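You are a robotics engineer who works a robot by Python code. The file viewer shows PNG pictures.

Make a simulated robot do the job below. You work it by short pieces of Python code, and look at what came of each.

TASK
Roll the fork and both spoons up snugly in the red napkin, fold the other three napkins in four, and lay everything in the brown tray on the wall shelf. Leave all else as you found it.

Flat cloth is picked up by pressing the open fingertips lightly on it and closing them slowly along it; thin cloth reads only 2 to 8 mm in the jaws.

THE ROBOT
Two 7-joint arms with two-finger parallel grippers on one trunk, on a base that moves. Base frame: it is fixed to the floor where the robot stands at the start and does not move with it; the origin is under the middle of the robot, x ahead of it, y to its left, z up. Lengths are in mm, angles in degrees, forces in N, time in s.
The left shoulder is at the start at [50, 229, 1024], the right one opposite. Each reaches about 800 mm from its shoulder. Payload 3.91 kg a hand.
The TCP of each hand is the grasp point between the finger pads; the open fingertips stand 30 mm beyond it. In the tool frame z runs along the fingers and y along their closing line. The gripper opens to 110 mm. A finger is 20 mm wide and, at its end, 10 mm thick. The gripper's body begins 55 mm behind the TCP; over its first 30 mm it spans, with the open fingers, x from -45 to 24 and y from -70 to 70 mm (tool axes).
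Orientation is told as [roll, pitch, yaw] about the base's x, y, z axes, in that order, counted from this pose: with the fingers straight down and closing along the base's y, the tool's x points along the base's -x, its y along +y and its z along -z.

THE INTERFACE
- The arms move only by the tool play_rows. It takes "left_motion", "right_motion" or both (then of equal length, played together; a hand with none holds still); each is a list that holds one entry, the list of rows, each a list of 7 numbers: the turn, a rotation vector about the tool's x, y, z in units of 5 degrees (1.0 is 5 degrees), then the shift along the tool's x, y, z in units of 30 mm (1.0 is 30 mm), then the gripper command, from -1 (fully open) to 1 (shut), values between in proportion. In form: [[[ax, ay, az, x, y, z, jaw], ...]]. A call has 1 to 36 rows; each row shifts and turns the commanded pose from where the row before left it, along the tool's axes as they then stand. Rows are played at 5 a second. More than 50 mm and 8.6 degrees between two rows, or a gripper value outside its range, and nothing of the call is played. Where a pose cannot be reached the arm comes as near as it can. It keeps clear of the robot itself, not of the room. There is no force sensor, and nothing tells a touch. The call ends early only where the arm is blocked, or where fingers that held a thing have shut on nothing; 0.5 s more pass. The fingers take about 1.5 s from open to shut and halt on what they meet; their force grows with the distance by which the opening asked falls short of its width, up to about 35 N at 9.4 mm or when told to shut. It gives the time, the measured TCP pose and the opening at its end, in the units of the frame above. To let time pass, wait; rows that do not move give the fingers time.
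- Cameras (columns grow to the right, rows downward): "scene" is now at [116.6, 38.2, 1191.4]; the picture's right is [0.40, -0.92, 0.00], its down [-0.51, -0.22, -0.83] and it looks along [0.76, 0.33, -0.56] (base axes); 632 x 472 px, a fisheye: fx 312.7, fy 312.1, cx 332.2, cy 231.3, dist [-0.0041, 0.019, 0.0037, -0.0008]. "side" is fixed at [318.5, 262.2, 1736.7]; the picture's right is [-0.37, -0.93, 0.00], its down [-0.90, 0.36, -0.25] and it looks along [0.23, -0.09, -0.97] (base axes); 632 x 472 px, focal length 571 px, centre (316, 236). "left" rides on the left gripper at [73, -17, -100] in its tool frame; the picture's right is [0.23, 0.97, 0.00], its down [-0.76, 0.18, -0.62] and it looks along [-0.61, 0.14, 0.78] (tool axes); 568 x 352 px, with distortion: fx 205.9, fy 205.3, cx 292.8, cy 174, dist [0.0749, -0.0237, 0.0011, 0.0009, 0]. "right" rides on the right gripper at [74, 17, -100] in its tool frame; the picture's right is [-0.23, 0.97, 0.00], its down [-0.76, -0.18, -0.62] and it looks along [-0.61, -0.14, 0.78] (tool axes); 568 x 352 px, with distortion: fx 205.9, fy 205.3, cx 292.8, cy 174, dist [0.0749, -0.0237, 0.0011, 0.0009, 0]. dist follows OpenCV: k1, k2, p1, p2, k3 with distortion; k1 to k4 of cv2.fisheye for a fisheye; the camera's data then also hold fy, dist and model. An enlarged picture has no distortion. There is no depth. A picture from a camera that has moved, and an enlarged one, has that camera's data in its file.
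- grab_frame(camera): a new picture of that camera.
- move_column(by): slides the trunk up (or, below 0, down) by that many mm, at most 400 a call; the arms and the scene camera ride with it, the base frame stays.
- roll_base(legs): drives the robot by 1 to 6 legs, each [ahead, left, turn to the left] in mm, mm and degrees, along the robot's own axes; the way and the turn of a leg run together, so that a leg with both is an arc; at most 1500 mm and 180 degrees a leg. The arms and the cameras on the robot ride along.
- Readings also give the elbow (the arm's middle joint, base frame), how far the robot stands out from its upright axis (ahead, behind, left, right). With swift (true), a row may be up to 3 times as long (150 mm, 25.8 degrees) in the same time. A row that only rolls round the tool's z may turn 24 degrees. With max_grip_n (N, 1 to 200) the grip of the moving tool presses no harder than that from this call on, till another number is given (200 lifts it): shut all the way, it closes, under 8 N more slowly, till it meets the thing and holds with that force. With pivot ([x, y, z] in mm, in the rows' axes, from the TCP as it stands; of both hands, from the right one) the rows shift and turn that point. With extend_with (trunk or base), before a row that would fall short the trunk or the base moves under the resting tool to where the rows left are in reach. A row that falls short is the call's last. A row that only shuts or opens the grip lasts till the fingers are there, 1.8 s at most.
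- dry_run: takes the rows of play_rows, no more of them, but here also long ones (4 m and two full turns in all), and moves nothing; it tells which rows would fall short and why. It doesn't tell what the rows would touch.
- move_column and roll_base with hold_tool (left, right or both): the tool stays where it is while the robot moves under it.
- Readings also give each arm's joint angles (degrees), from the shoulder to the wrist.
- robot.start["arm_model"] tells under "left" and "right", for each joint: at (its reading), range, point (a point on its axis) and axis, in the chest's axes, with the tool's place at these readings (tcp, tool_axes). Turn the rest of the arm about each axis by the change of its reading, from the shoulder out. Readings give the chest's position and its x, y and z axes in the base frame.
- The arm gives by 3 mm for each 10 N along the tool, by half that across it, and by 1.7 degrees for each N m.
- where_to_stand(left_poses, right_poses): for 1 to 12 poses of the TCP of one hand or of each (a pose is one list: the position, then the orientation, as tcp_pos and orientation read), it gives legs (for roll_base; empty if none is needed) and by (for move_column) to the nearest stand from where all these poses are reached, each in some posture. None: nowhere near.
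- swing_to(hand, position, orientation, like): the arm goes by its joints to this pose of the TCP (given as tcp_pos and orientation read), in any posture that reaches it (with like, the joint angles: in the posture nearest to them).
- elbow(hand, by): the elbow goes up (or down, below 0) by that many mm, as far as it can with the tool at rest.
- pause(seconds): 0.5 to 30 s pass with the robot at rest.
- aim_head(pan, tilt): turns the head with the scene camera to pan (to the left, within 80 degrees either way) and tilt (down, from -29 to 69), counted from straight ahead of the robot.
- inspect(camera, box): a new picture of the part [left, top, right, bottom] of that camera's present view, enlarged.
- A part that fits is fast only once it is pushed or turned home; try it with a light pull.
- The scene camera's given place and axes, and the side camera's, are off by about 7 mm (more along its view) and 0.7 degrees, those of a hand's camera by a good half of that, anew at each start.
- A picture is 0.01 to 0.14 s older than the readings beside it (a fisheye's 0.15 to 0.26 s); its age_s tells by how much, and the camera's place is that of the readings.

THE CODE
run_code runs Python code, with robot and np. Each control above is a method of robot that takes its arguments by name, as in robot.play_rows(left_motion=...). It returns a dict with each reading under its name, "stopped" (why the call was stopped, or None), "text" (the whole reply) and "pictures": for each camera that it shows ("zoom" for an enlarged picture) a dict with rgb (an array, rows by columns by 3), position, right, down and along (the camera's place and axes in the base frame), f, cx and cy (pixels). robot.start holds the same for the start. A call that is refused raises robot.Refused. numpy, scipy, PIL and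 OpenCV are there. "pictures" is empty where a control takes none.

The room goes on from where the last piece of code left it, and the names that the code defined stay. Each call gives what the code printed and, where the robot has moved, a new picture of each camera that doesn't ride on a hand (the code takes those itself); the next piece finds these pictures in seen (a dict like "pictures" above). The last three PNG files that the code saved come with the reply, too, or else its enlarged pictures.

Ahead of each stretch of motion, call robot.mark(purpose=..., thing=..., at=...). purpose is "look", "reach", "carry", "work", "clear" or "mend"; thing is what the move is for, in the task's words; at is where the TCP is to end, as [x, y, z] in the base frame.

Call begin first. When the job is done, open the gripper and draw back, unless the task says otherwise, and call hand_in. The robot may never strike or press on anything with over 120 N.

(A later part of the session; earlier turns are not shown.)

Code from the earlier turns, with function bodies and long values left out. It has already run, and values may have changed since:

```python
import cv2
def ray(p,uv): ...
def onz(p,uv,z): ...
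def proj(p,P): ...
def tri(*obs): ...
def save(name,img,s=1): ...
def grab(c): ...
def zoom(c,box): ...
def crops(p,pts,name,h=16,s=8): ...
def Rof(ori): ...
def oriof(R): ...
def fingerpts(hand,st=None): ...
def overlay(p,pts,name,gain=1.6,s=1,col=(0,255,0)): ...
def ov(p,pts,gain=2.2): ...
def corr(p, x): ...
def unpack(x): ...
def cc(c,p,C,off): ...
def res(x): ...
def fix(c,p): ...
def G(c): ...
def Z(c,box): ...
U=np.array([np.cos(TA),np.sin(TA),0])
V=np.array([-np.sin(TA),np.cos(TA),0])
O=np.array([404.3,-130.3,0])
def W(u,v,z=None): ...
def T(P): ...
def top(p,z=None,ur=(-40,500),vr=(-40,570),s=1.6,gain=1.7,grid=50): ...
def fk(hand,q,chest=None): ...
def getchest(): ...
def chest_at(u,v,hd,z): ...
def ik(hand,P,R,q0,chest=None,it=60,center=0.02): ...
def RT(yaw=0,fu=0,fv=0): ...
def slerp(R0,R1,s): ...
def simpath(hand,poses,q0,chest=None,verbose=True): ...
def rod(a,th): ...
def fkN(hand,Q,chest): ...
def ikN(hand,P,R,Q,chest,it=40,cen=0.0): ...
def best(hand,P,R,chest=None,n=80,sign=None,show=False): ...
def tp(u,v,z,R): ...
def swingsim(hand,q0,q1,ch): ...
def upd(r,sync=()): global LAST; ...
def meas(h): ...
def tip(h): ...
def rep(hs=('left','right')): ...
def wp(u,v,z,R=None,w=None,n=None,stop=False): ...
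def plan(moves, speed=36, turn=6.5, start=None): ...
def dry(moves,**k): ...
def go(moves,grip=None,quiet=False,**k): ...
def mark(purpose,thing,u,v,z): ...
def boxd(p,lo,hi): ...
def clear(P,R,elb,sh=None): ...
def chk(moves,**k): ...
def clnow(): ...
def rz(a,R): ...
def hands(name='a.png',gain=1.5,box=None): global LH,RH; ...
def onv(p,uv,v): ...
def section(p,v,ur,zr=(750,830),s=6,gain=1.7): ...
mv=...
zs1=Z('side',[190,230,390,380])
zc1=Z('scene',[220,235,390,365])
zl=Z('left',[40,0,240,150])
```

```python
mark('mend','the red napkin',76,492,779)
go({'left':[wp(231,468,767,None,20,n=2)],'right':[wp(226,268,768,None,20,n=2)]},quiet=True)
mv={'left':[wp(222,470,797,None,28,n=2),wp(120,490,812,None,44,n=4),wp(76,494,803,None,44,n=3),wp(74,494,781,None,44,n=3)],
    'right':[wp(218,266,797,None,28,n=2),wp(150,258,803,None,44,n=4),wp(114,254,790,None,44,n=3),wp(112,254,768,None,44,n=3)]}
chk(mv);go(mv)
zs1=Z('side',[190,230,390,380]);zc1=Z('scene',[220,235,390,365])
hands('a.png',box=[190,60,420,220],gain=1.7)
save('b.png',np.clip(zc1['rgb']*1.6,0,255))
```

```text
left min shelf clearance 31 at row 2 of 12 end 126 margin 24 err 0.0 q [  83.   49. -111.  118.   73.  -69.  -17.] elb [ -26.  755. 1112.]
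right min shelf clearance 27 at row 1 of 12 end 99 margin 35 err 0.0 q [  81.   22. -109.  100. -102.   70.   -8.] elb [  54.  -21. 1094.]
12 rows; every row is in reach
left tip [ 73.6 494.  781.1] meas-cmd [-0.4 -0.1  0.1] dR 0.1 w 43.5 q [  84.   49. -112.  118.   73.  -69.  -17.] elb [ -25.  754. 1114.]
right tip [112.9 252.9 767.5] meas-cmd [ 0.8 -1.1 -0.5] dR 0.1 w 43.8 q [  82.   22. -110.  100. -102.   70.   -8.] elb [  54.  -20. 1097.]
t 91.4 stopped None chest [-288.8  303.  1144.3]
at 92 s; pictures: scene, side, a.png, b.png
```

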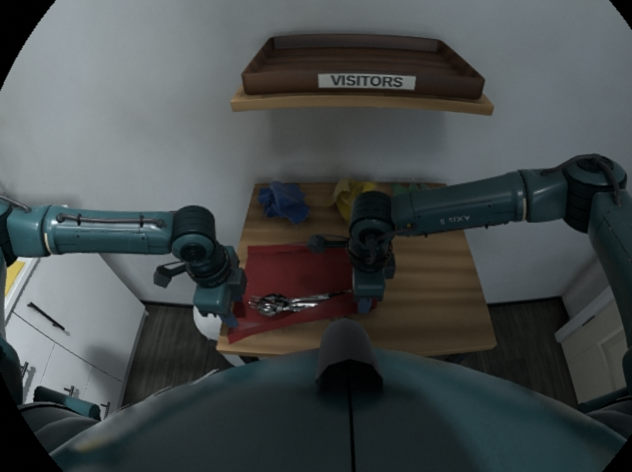

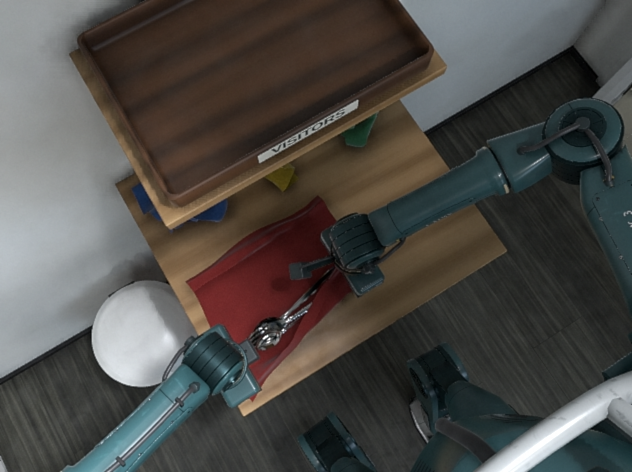

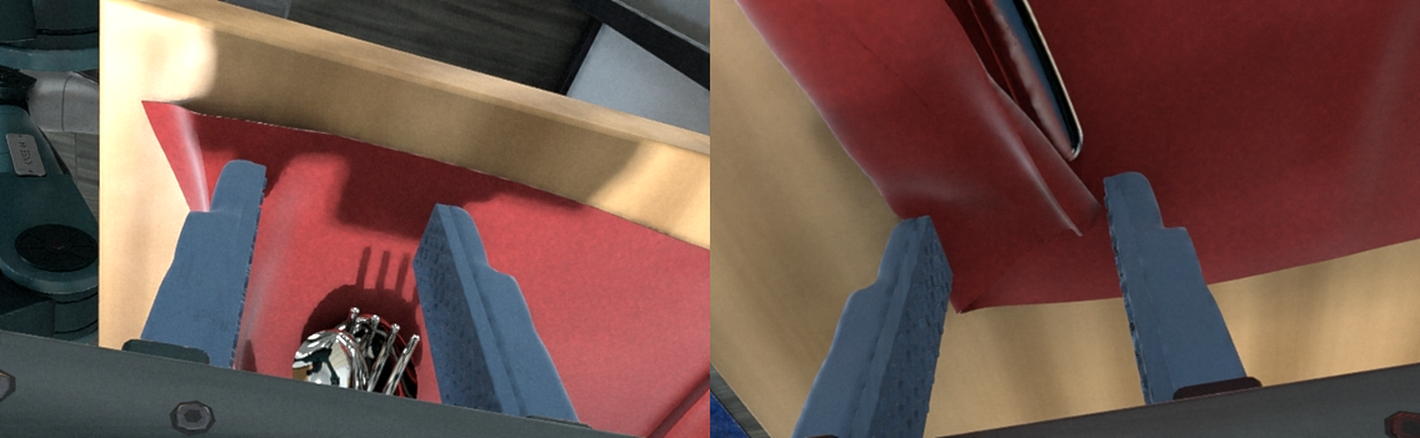

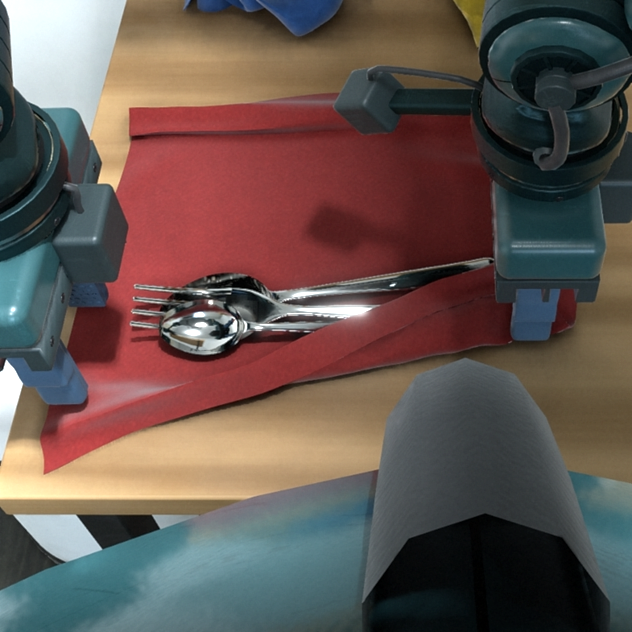

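```python
zs1=Z('side',[170,170,420,420]);A=top(zs1,z=768,ur=(-10,290),vr=(205,535),s=2.2,gain=1.4,grid=20)
upd(robot.pause(seconds=4))
zs2=Z('side',[170,170,420,420]);B=top(zs2,z=768,ur=(-10,290),vr=(205,535),s=2.2,gain=1.4,grid=20)
save('a.png',np.hstack([A,B]))
zc1=Z('scene',[220,235,390,365]);save('b.png',np.clip(zc1['rgb']*1.6,0,255))
hands('c.png',gain=1.6)
```

```text
at 96 s; pictures: scene, side, a.png, b.png, c.png
```

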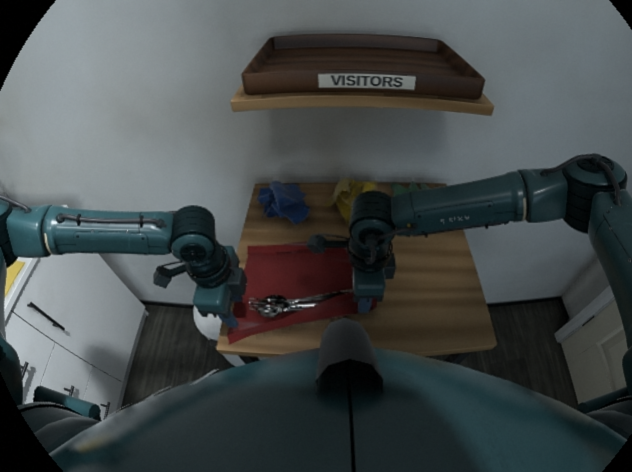

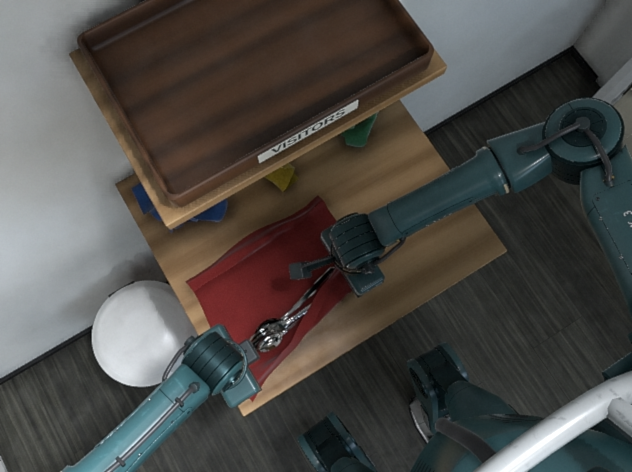

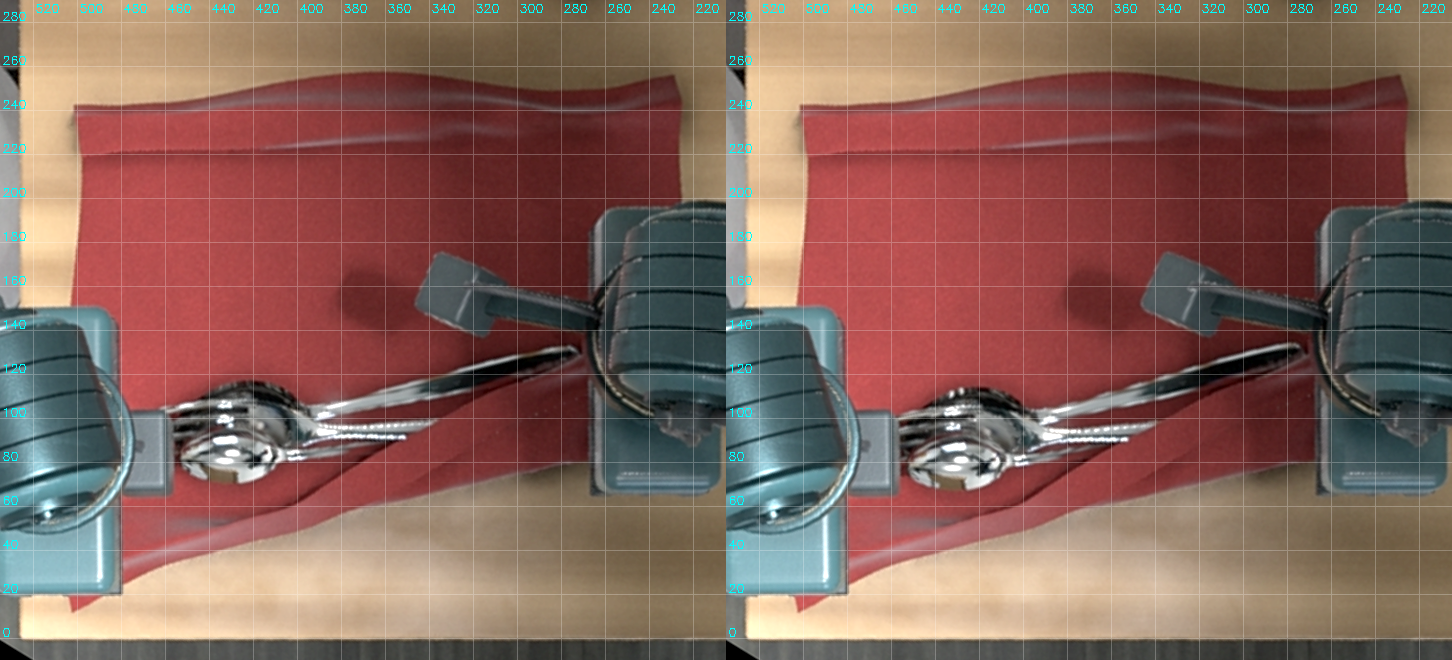

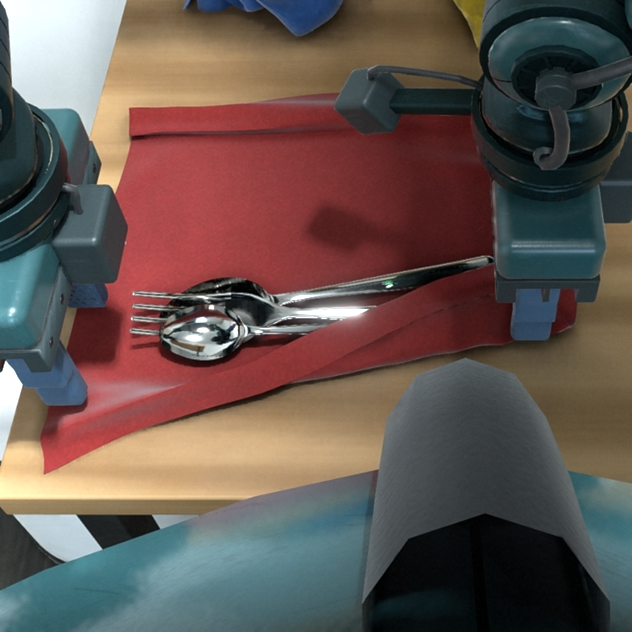

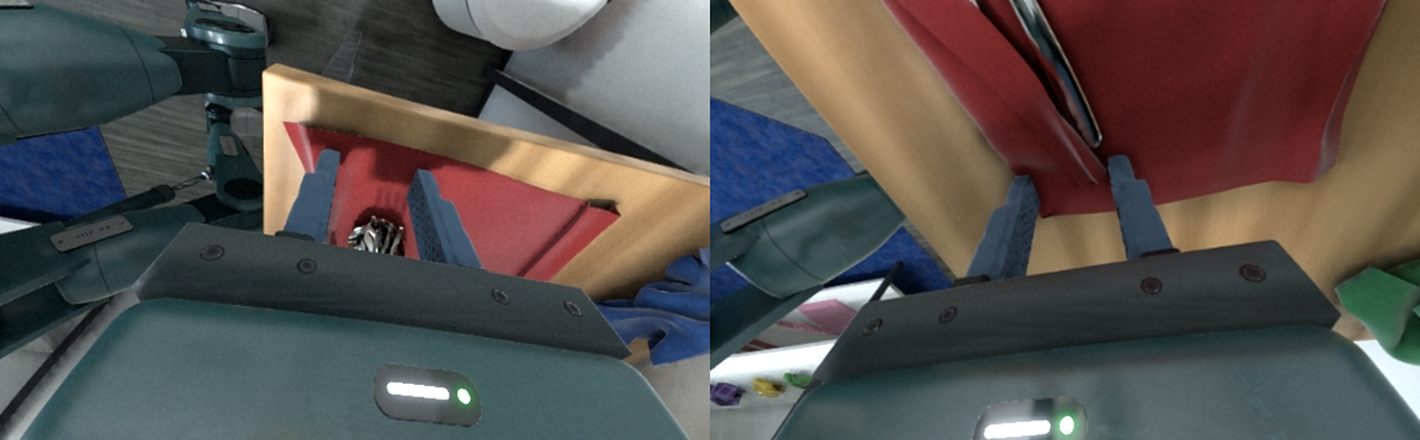

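```python
zl=Z('left',[200,70,300,170]);zr=Z('right',[240,90,360,200])
save('a.png',np.clip(np.hstack([zl['rgb'],zr['rgb']])*1.9,0,255),1.25)
save('b.png',np.hstack([top(LH,z=763,ur=(-10,130),vr=(420,540),s=5,gain=1.6,grid=10),top(RH,z=766,ur=(40,180),vr=(210,330),s=5,gain=1.8,grid=10)]))
zc2=Z('scene',[215,300,300,355]);save('c.png',np.clip(zc2['rgb']*1.6,0,255))
```

```text
at 96 s; pictures: a.png, b.png, c.png
```

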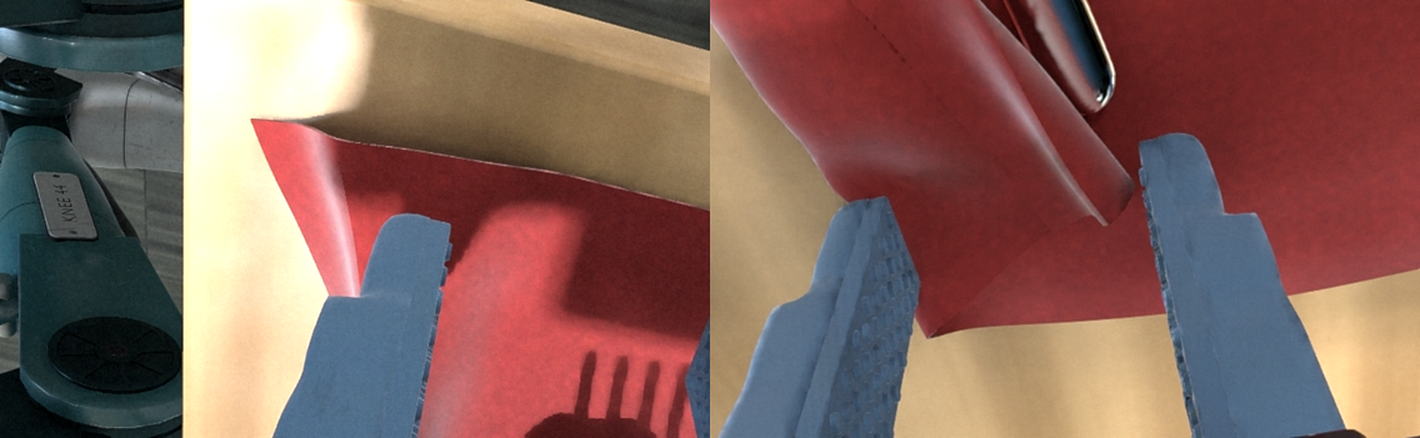

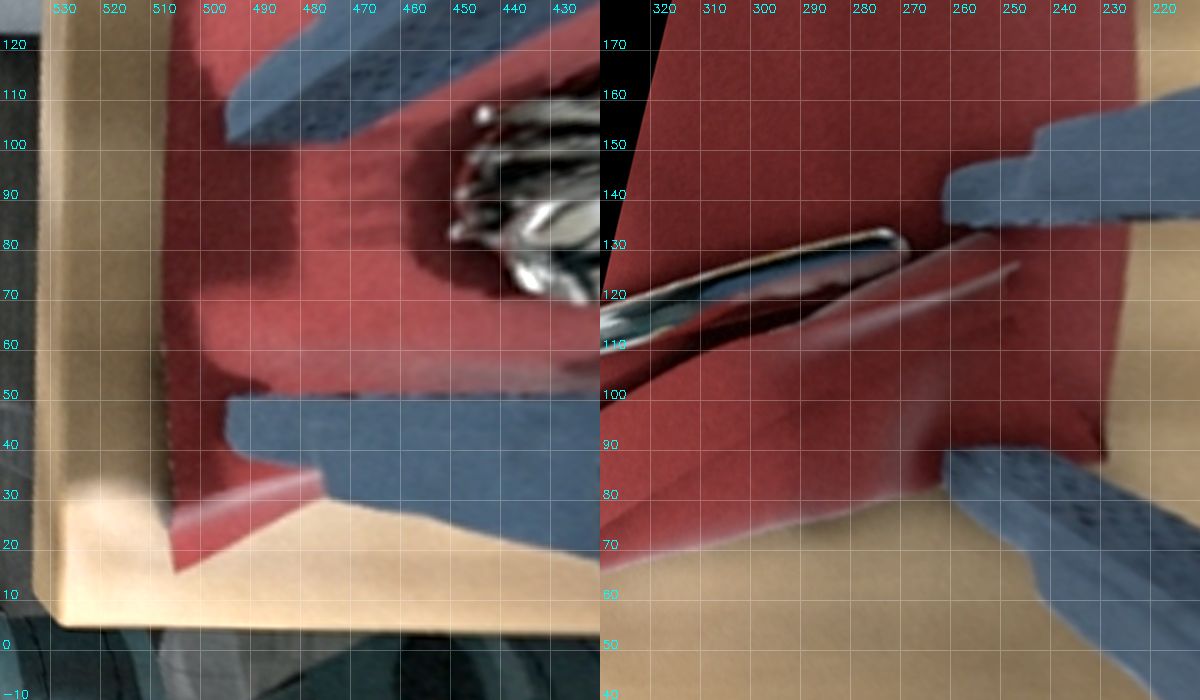

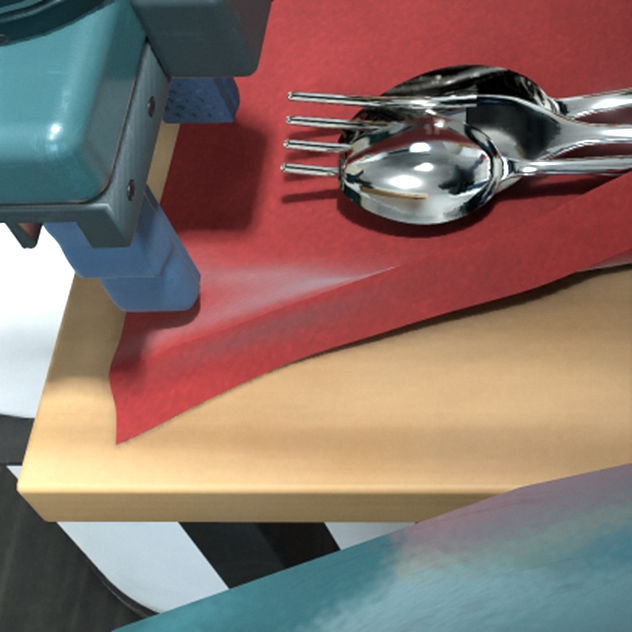

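```python
mark('mend','the red napkin',37,487,762)
mv={'left':[wp(62,492,792,RT(-82),40,n=2),wp(38,487,786,RT(-68),34,n=3),wp(37,487,761.5,RT(-66),34,n=3)],
    'right':[wp(114,255,780,RT(-84),38,n=2),wp(118,258,780,RT(-72),30,n=3),wp(118,258,767.5,RT(-70),30,n=3)]}
chk(mv);go(mv)
hands('a.png',box=[200,80,390,200],gain=1.8)
```

```text
left min shelf clearance 127 at row 0 of 8 end 166 margin 18 err 0.0 q [  78.   50. -112.  124.   66.  -70.   13.] elb [ -32.  758. 1093.]
right min shelf clearance 89 at row 3 of 8 end 94 margin 37 err 0.0 q [  82.   20. -110.   98. -101.   69.  -29.] elb [  56.  -14. 1098.]
8 rows; every row is in reach
left tip [ 35.8 486.7 761.5] meas-cmd [-1.  -0.3 -0. ] dR 0.6 w 34.2 q [  79.   49. -113.  123.   66.  -69.   13.] elb [ -30.  757. 1097.]
right tip [119.  257.2 767.1] meas-cmd [ 1.1 -0.9 -0.4] dR 0.2 w 30.4 q [  82.   20. -110.   98. -101.   69.  -29.] elb [  56.  -15. 1100.]
t 97.6 stopped None chest [-289.   303.  1145.3]
at 98 s; pictures: scene, side, a.png
```

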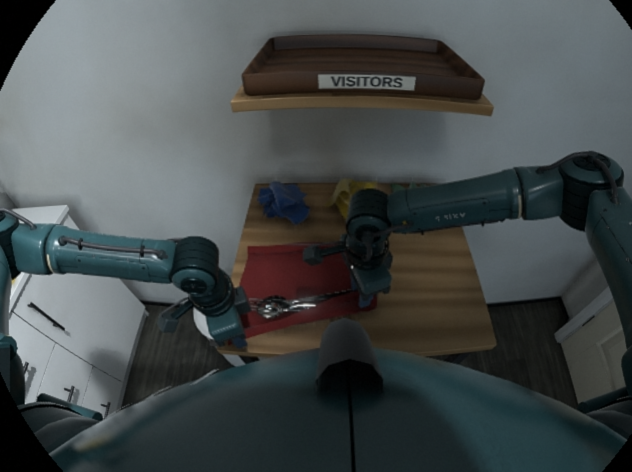

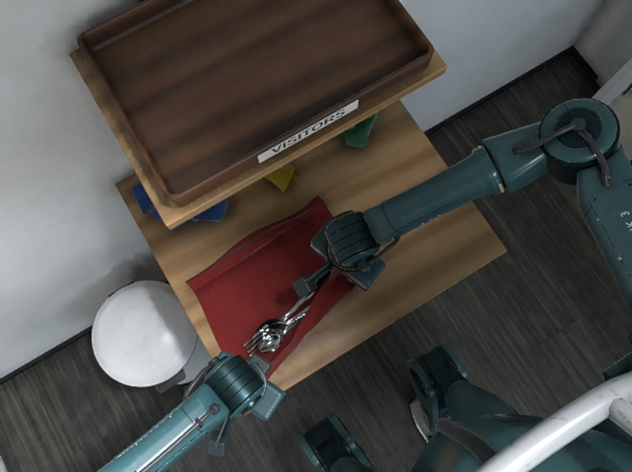

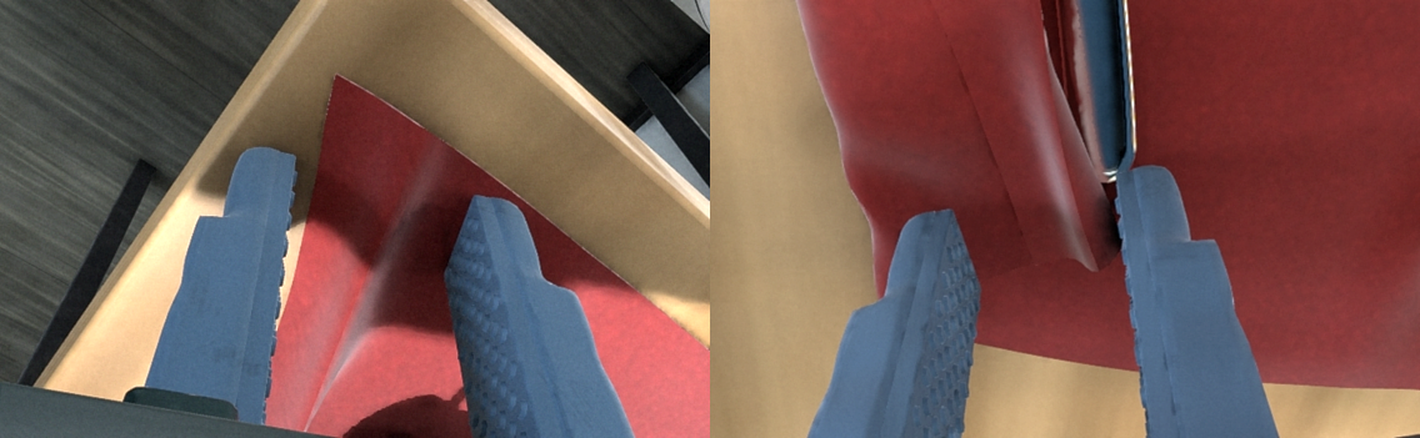

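```python
go({'left':[wp(37,487,760.5,None,34,n=1),wp(39,488,760.5,None,14,n=4),wp(41,489,761,None,0,n=3)],
    'right':[wp(119,253.5,767,None,30,n=1),wp(119,253.5,767,None,14,n=4),wp(119,253.5,767,None,0,n=3)]},grip=15)
hands('a.png',box=[200,80,390,200],gain=1.8)
```

```text
left tip [ 39.8 488.5 761.6] meas-cmd [-1.3 -0.5  0.6] dR 0.2 w 2.0 q [  79.   50. -112.  123.   66.  -69.   13.] elb [ -31.  757. 1097.]
right tip [119.7 252.9 766.8] meas-cmd [ 0.6 -0.6 -0.2] dR 0.2 w 2.0 q [  82.   21. -110.   98. -101.   68.  -29.] elb [  55.  -19. 1100.]
t 114.8 stopped None chest [-288.9  303.  1145.2]
at 115 s; pictures: scene, side, a.png
```

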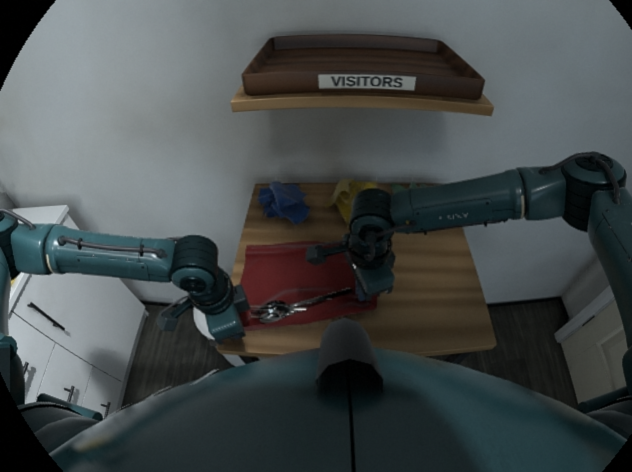

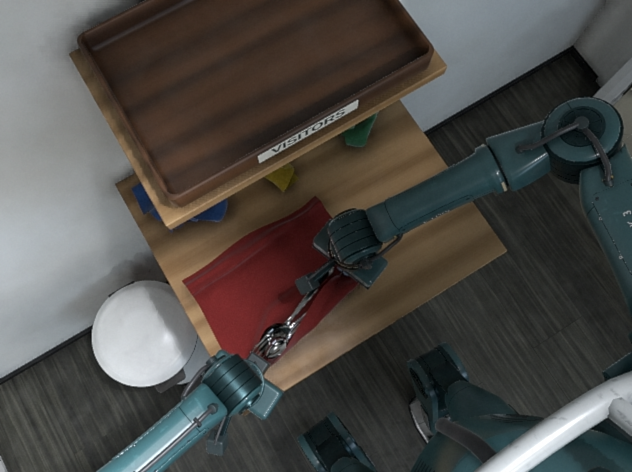

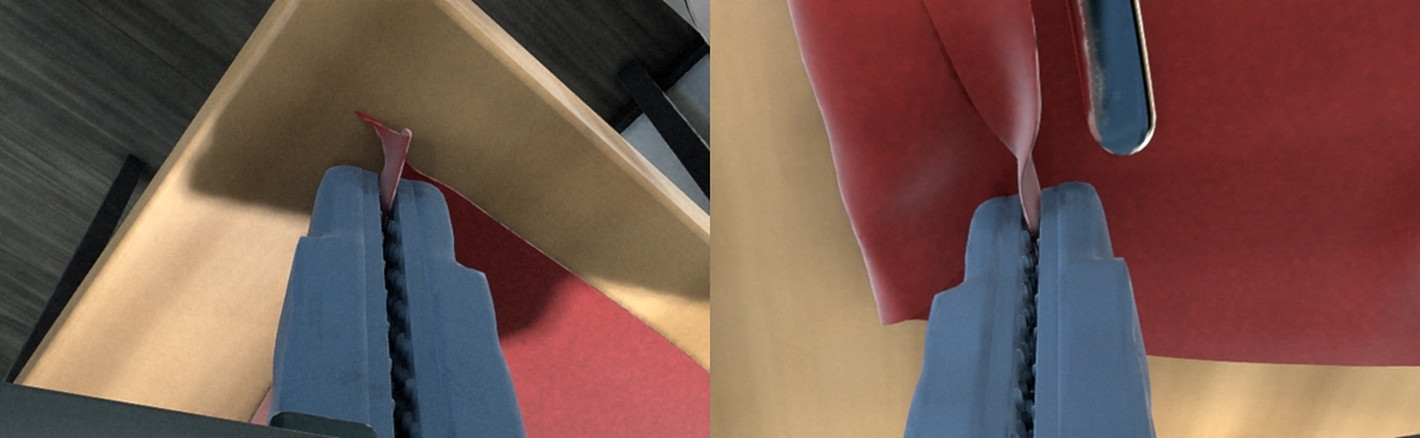

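```python
def look(z=768,ur=(-10,290),vr=(205,535),s=2.2,name='b.png',sb=[205,215,400,365],db=[170,170,420,420]):
    global ZS,ZC
    ZS=Z('side',db);ZC=Z('scene',sb)
    save(name,np.hstack([top(ZS,z=z,ur=ur,vr=vr,s=s,gain=1.4,grid=20),top(ZC,z=z,ur=ur,vr=vr,s=s,gain=1.6,grid=20)]))
look()
zc2=Z('scene',[235,275,365,345]);save('c.png',np.clip(zc2['rgb']*1.6,0,255))
```

```text
at 115 s; pictures: b.png, c.png
```

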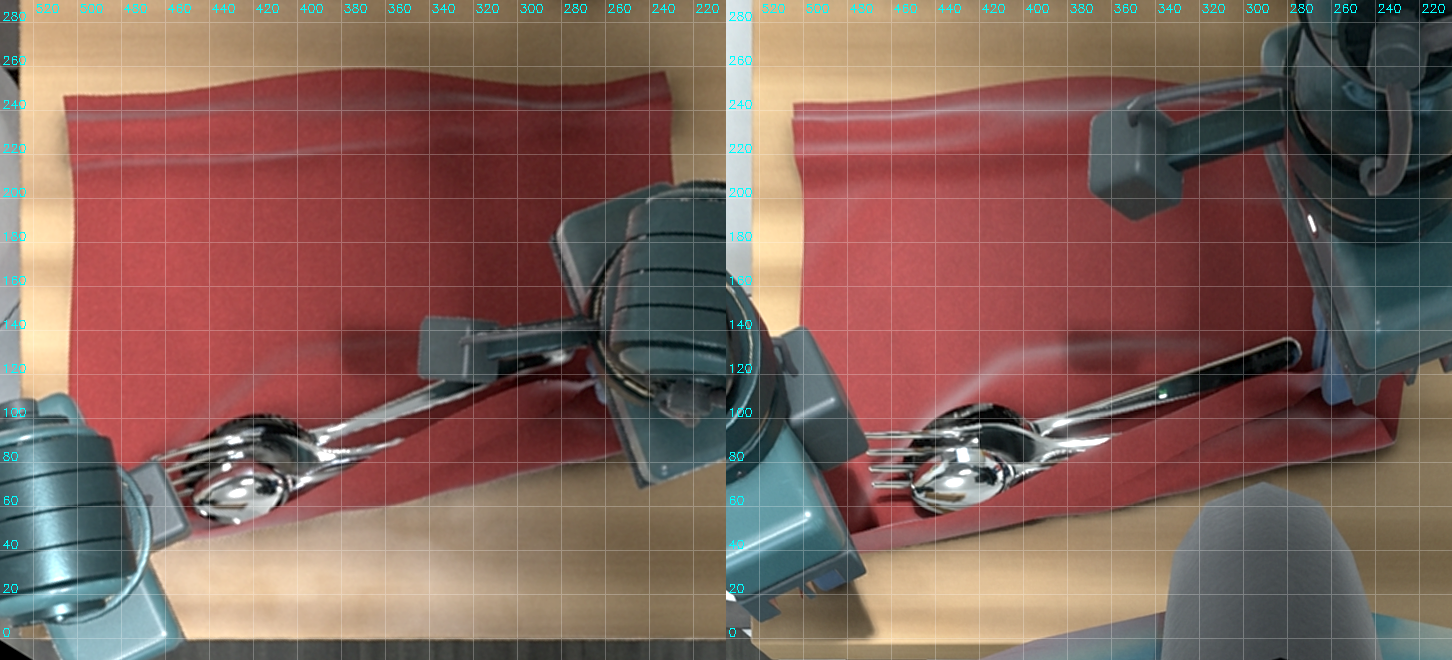

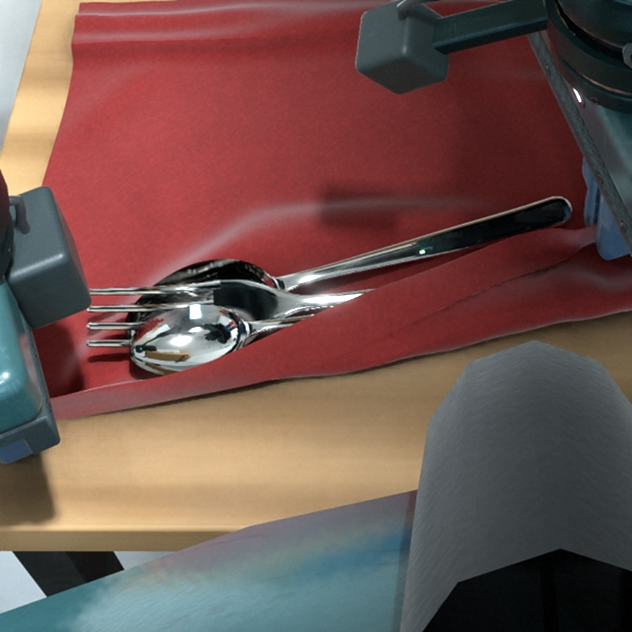

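```python
mark('mend','the red napkin',98,487,806)
mv={'left':[wp(48,488,785,RT(-72),n=3),wp(72,486,808,RT(-82),n=3),wp(100,484,807,RT(-90,-4),n=3)],
    'right':[wp(117,256,779,RT(-74),n=3),wp(112,259,793,RT(-82),n=3),wp(118,259,797,RT(-90,-4),n=3)]}
go(mv)
look()
hands('a.png',box=[150,40,450,220],gain=1.7)
```

```text
left tip [ 99.4 483.2 807.3] meas-cmd [-0.6 -0.9  0.3] dR 0.2 w 2.3 q [  87.   45. -109.  111.   84.  -73.  -23.] elb [  -7.  738. 1127.]
right tip [118.9 258.8 796.6] meas-cmd [ 1.  -0.3 -0.4] dR 0.1 w 2.0 q [  84.   21. -106.   97.  -94.   74.  -13.] elb [  56.  -18. 1107.]
t 117.0 stopped None chest [-288.8  302.9 1145.1]
at 117 s; pictures: scene, side, b.png, a.png
```

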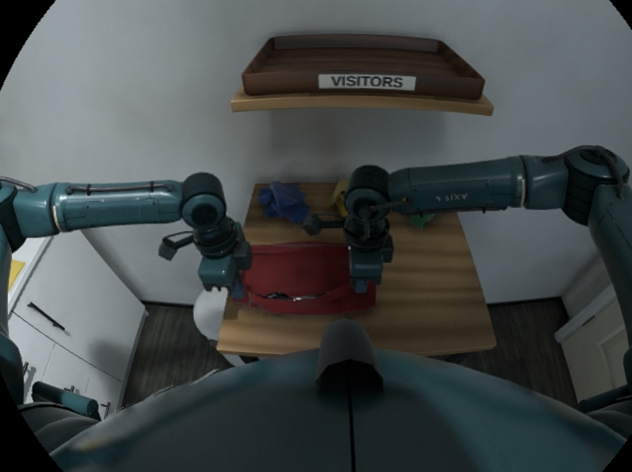

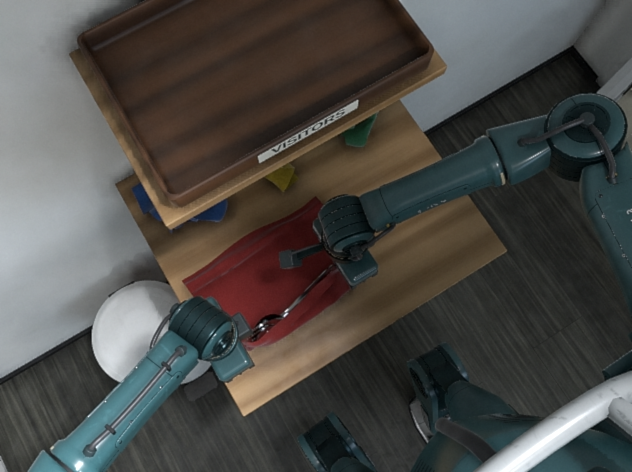

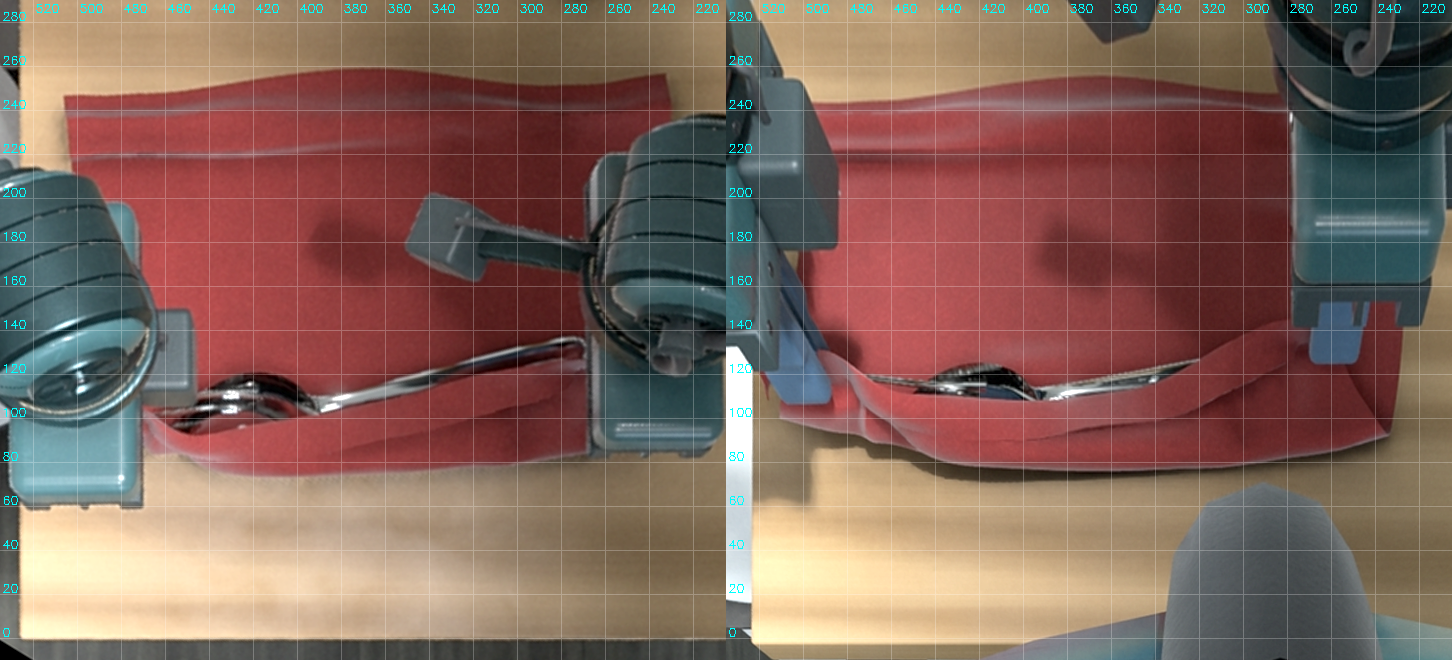

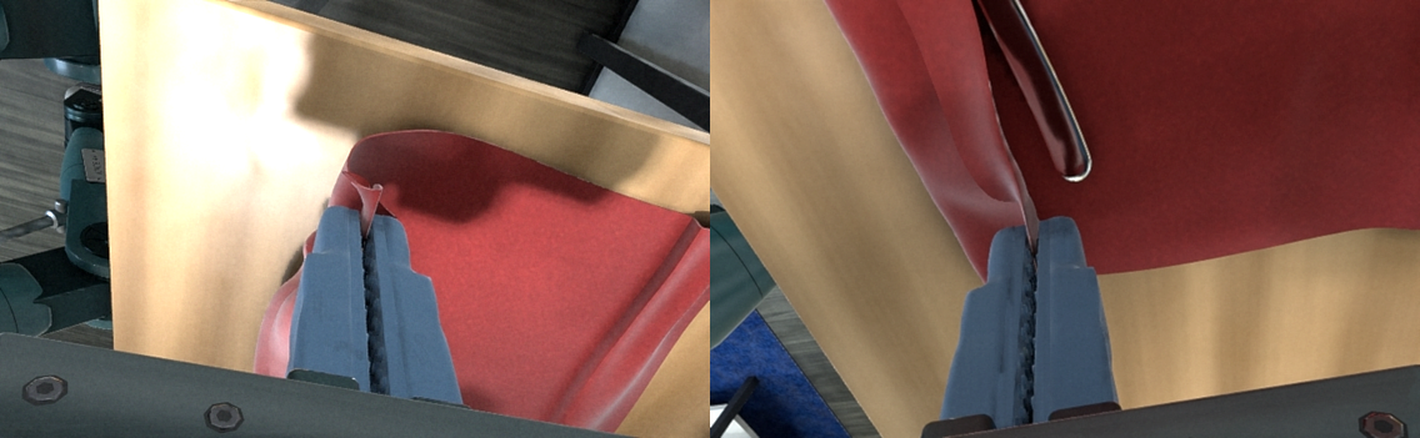

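```python
mark('mend','the red napkin',130,494,797)
mv={'left':[wp(110,491,806,RT(-90,-8),n=3),wp(130,494,798,RT(-90,-18),n=4)],
    'right':[wp(122,251,797,RT(-90,-8),n=3),wp(136,248,792,RT(-90,-18),n=4)]}
go(mv)
look()
hands('a.png',box=[150,40,450,220],gain=1.7)
```

```text
left tip [129.  493.  798.6] meas-cmd [-1.  -1.   0.6] dR 0.1 w 2.3 q [  84.   38. -106.   90.   99.  -81.  -40.] elb [  15.  707. 1112.]
right tip [136.8 247.9 791.1] meas-cmd [ 0.8 -0.1 -0.9] dR 0.1 w 2.0 q [  80.   18. -103.   79.  -80.   82.  -30.] elb [  59.    1. 1090.]
t 118.8 stopped None chest [-288.8  303.  1145.1]
at 119 s; pictures: scene, side, b.png, a.png
```

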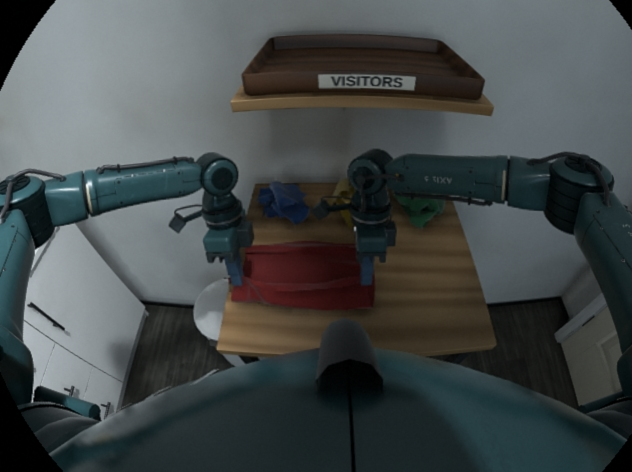

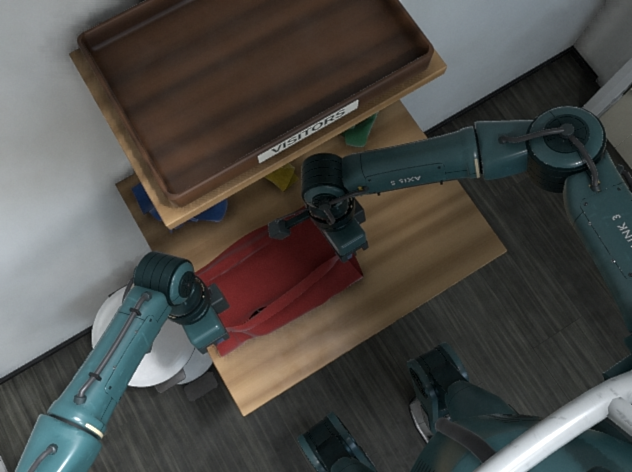

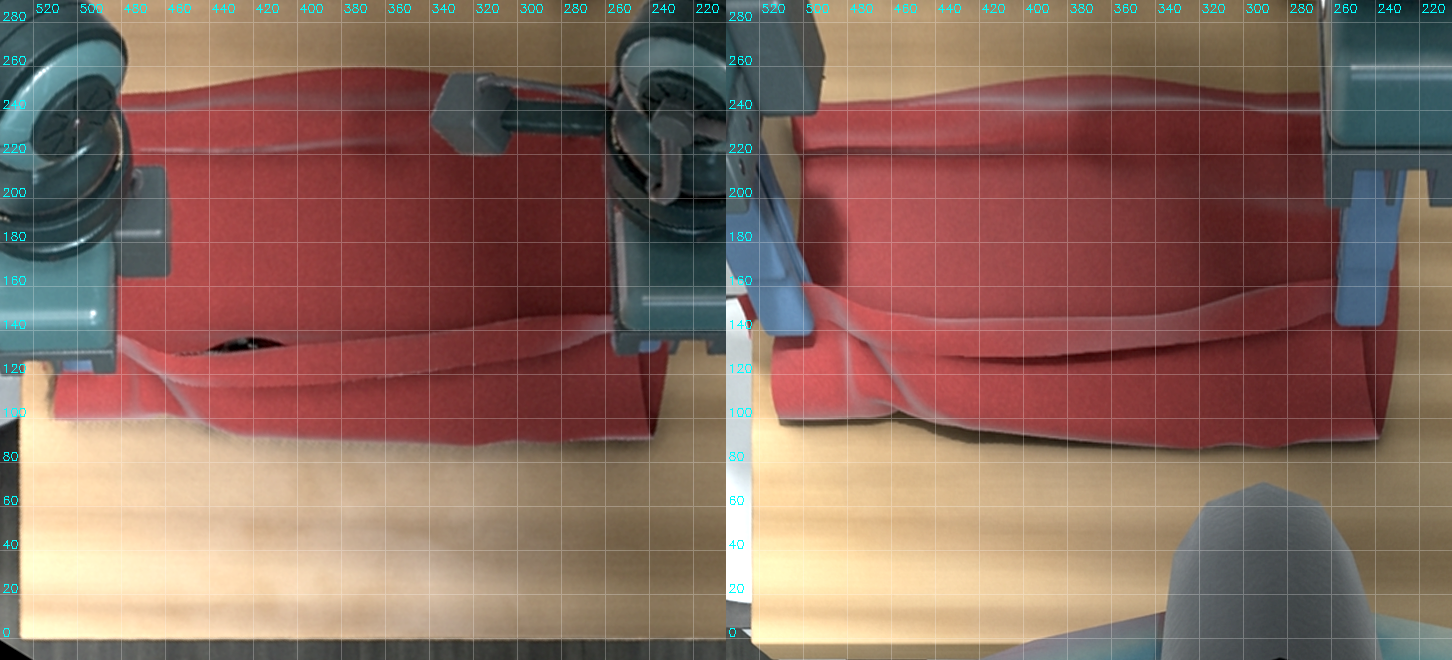

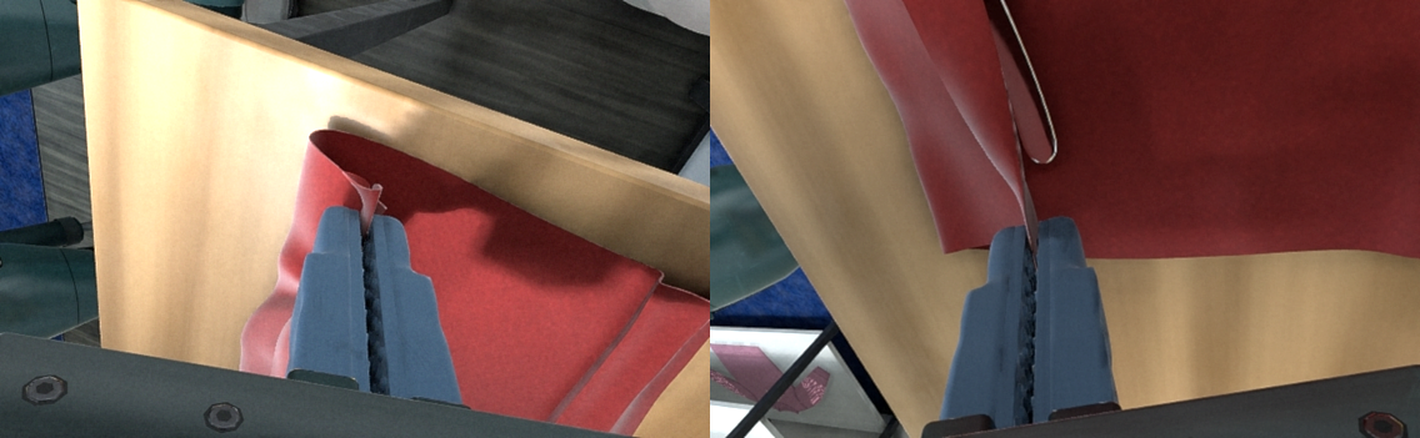

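```python
mark('mend','the red napkin',146,495,775)
mv={'left':[wp(141,495,789,RT(-90,-25),n=2),wp(146,495,775,RT(-90,-32),n=3)],
    'right':[wp(145,246,784,RT(-90,-25),n=2),wp(150,245,772,RT(-90,-32),n=3)]}
go(mv)
look()
hands('a.png',box=[150,40,450,220],gain=1.7)
```

```text
left tip [144.7 494.5 774.9] meas-cmd [-1.3 -0.5 -0.1] dR 0.2 w 2.3 q [  79.   27. -107.   66.  110.  -92.  -54.] elb [  39.  656. 1083.]
right tip [150.  245.  771.6] meas-cmd [-0.1  0.1 -0.3] dR 0.3 w 2.0 q [  75.    8. -101.   53.  -72.   93.  -46.] elb [  60.   51. 1060.]
t 120.3 stopped None chest [-288.5  303.1 1143.2]
at 120 s; pictures: scene, side, b.png, a.png
```

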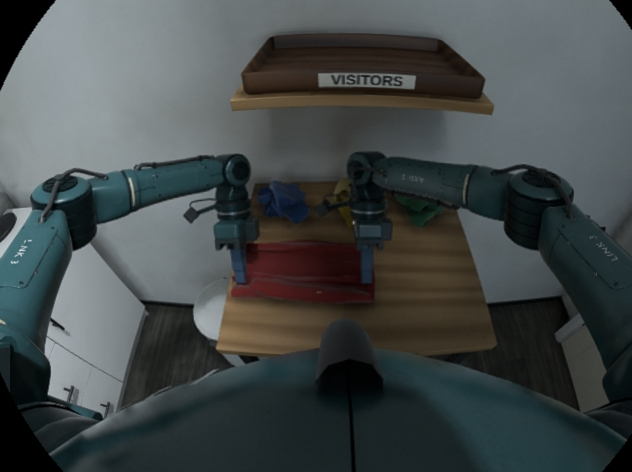

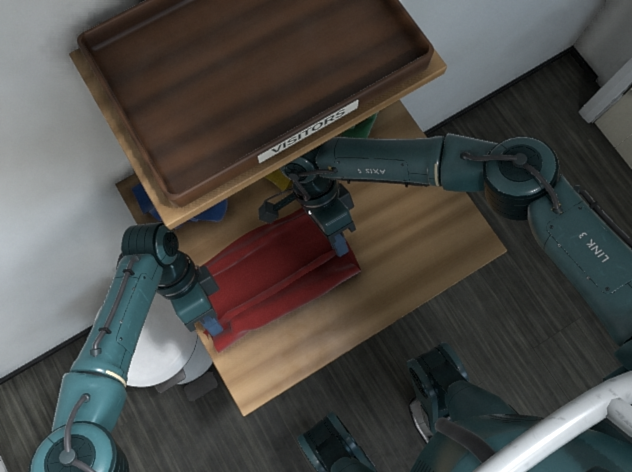

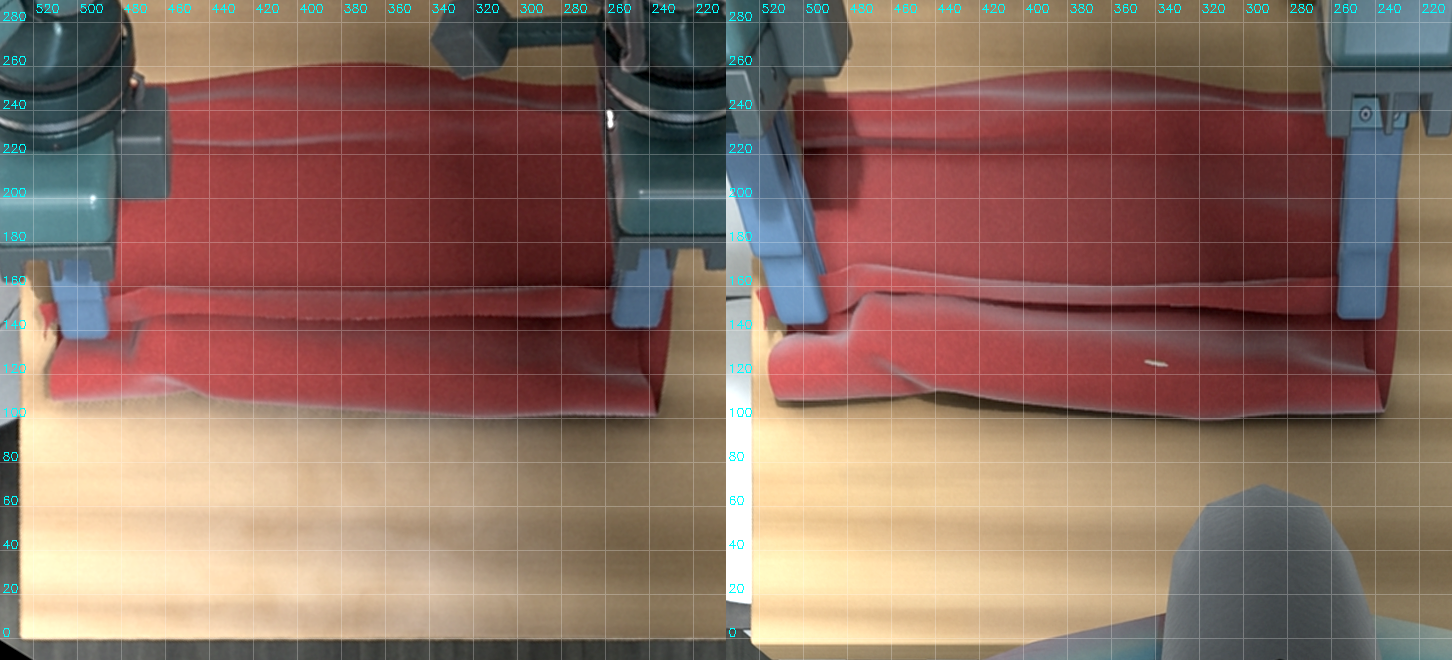

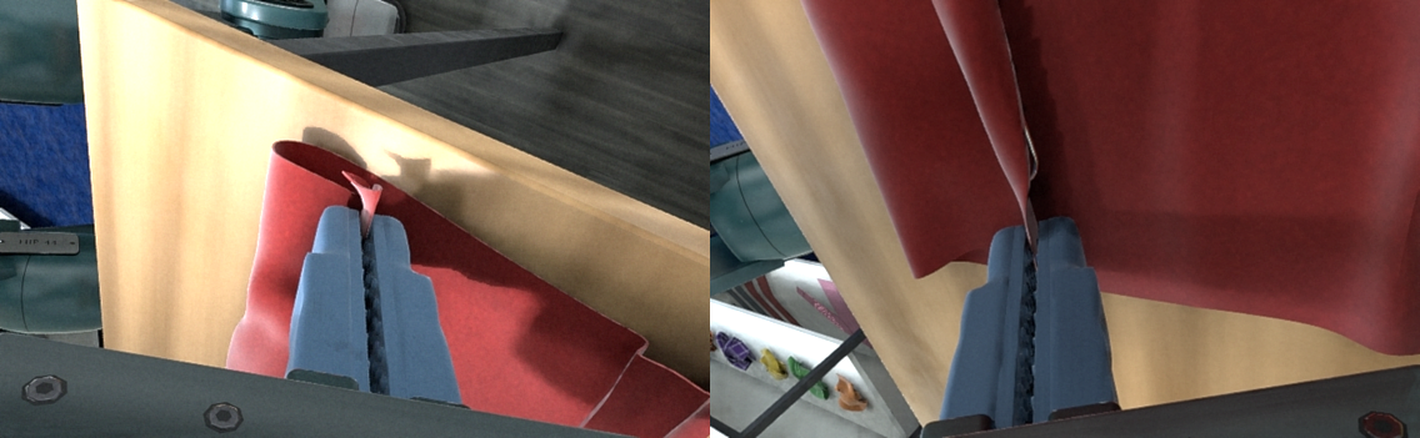

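```python
mark('reach','the red napkin',241,478,762)
mv={'left':[wp(152,495,776,None,16,n=3),wp(172,492,795,RT(-90,-22),26,n=2),wp(238,480,783,RT(-90,-2),32,n=4),wp(241,478,775,RT(-90,0),32,n=1)],
    'right':[wp(156,245,773,None,16,n=3),wp(176,248,792,RT(-90,-22),26,n=2),wp(235,257,783,RT(-90,-2),32,n=4),wp(237,258,775,RT(-90,0),32,n=1)]}
chk(mv);go(mv)
look()
hands('a.png',gain=1.7)
save('c.png',np.hstack([top(LH,z=764,ur=(80,290),vr=(420,540),s=4,gain=1.5,grid=20),top(RH,z=764,ur=(80,290),vr=(205,325),s=4,gain=1.7,grid=20)]))
```

```text
left min shelf clearance 49 at row 6 of 10 end 59 margin 23 err 0.0 q [  84.   29. -108.   76.   90.  -68.  -43.] elb [  37.  669. 1107.]
right min shelf clearance 26 at row 6 of 10 end 36 margin 21 err 0.0 q [  82.   12. -106.   67.  -91.   71.  -33.] elb [  66.   32. 1094.]
10 rows; every row is in reach
left tip [240.  477.3 774.5] meas-cmd [-0.9 -0.7 -0.5] dR 0.3 w 32.2 q [  83.   29. -107.   76.   89.  -69.  -43.] elb [  37.  668. 1105.]
right tip [237.7 257.6 774.8] meas-cmd [ 0.7 -0.4 -0.2] dR 0.1 w 31.6 q [  82.   12. -106.   67.  -90.   70.  -33.] elb [  66.   32. 1096.]
t 122.9 stopped None chest [-288.7  303.1 1145.1]
at 123 s; pictures: scene, side, b.png, a.png, c.png
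```

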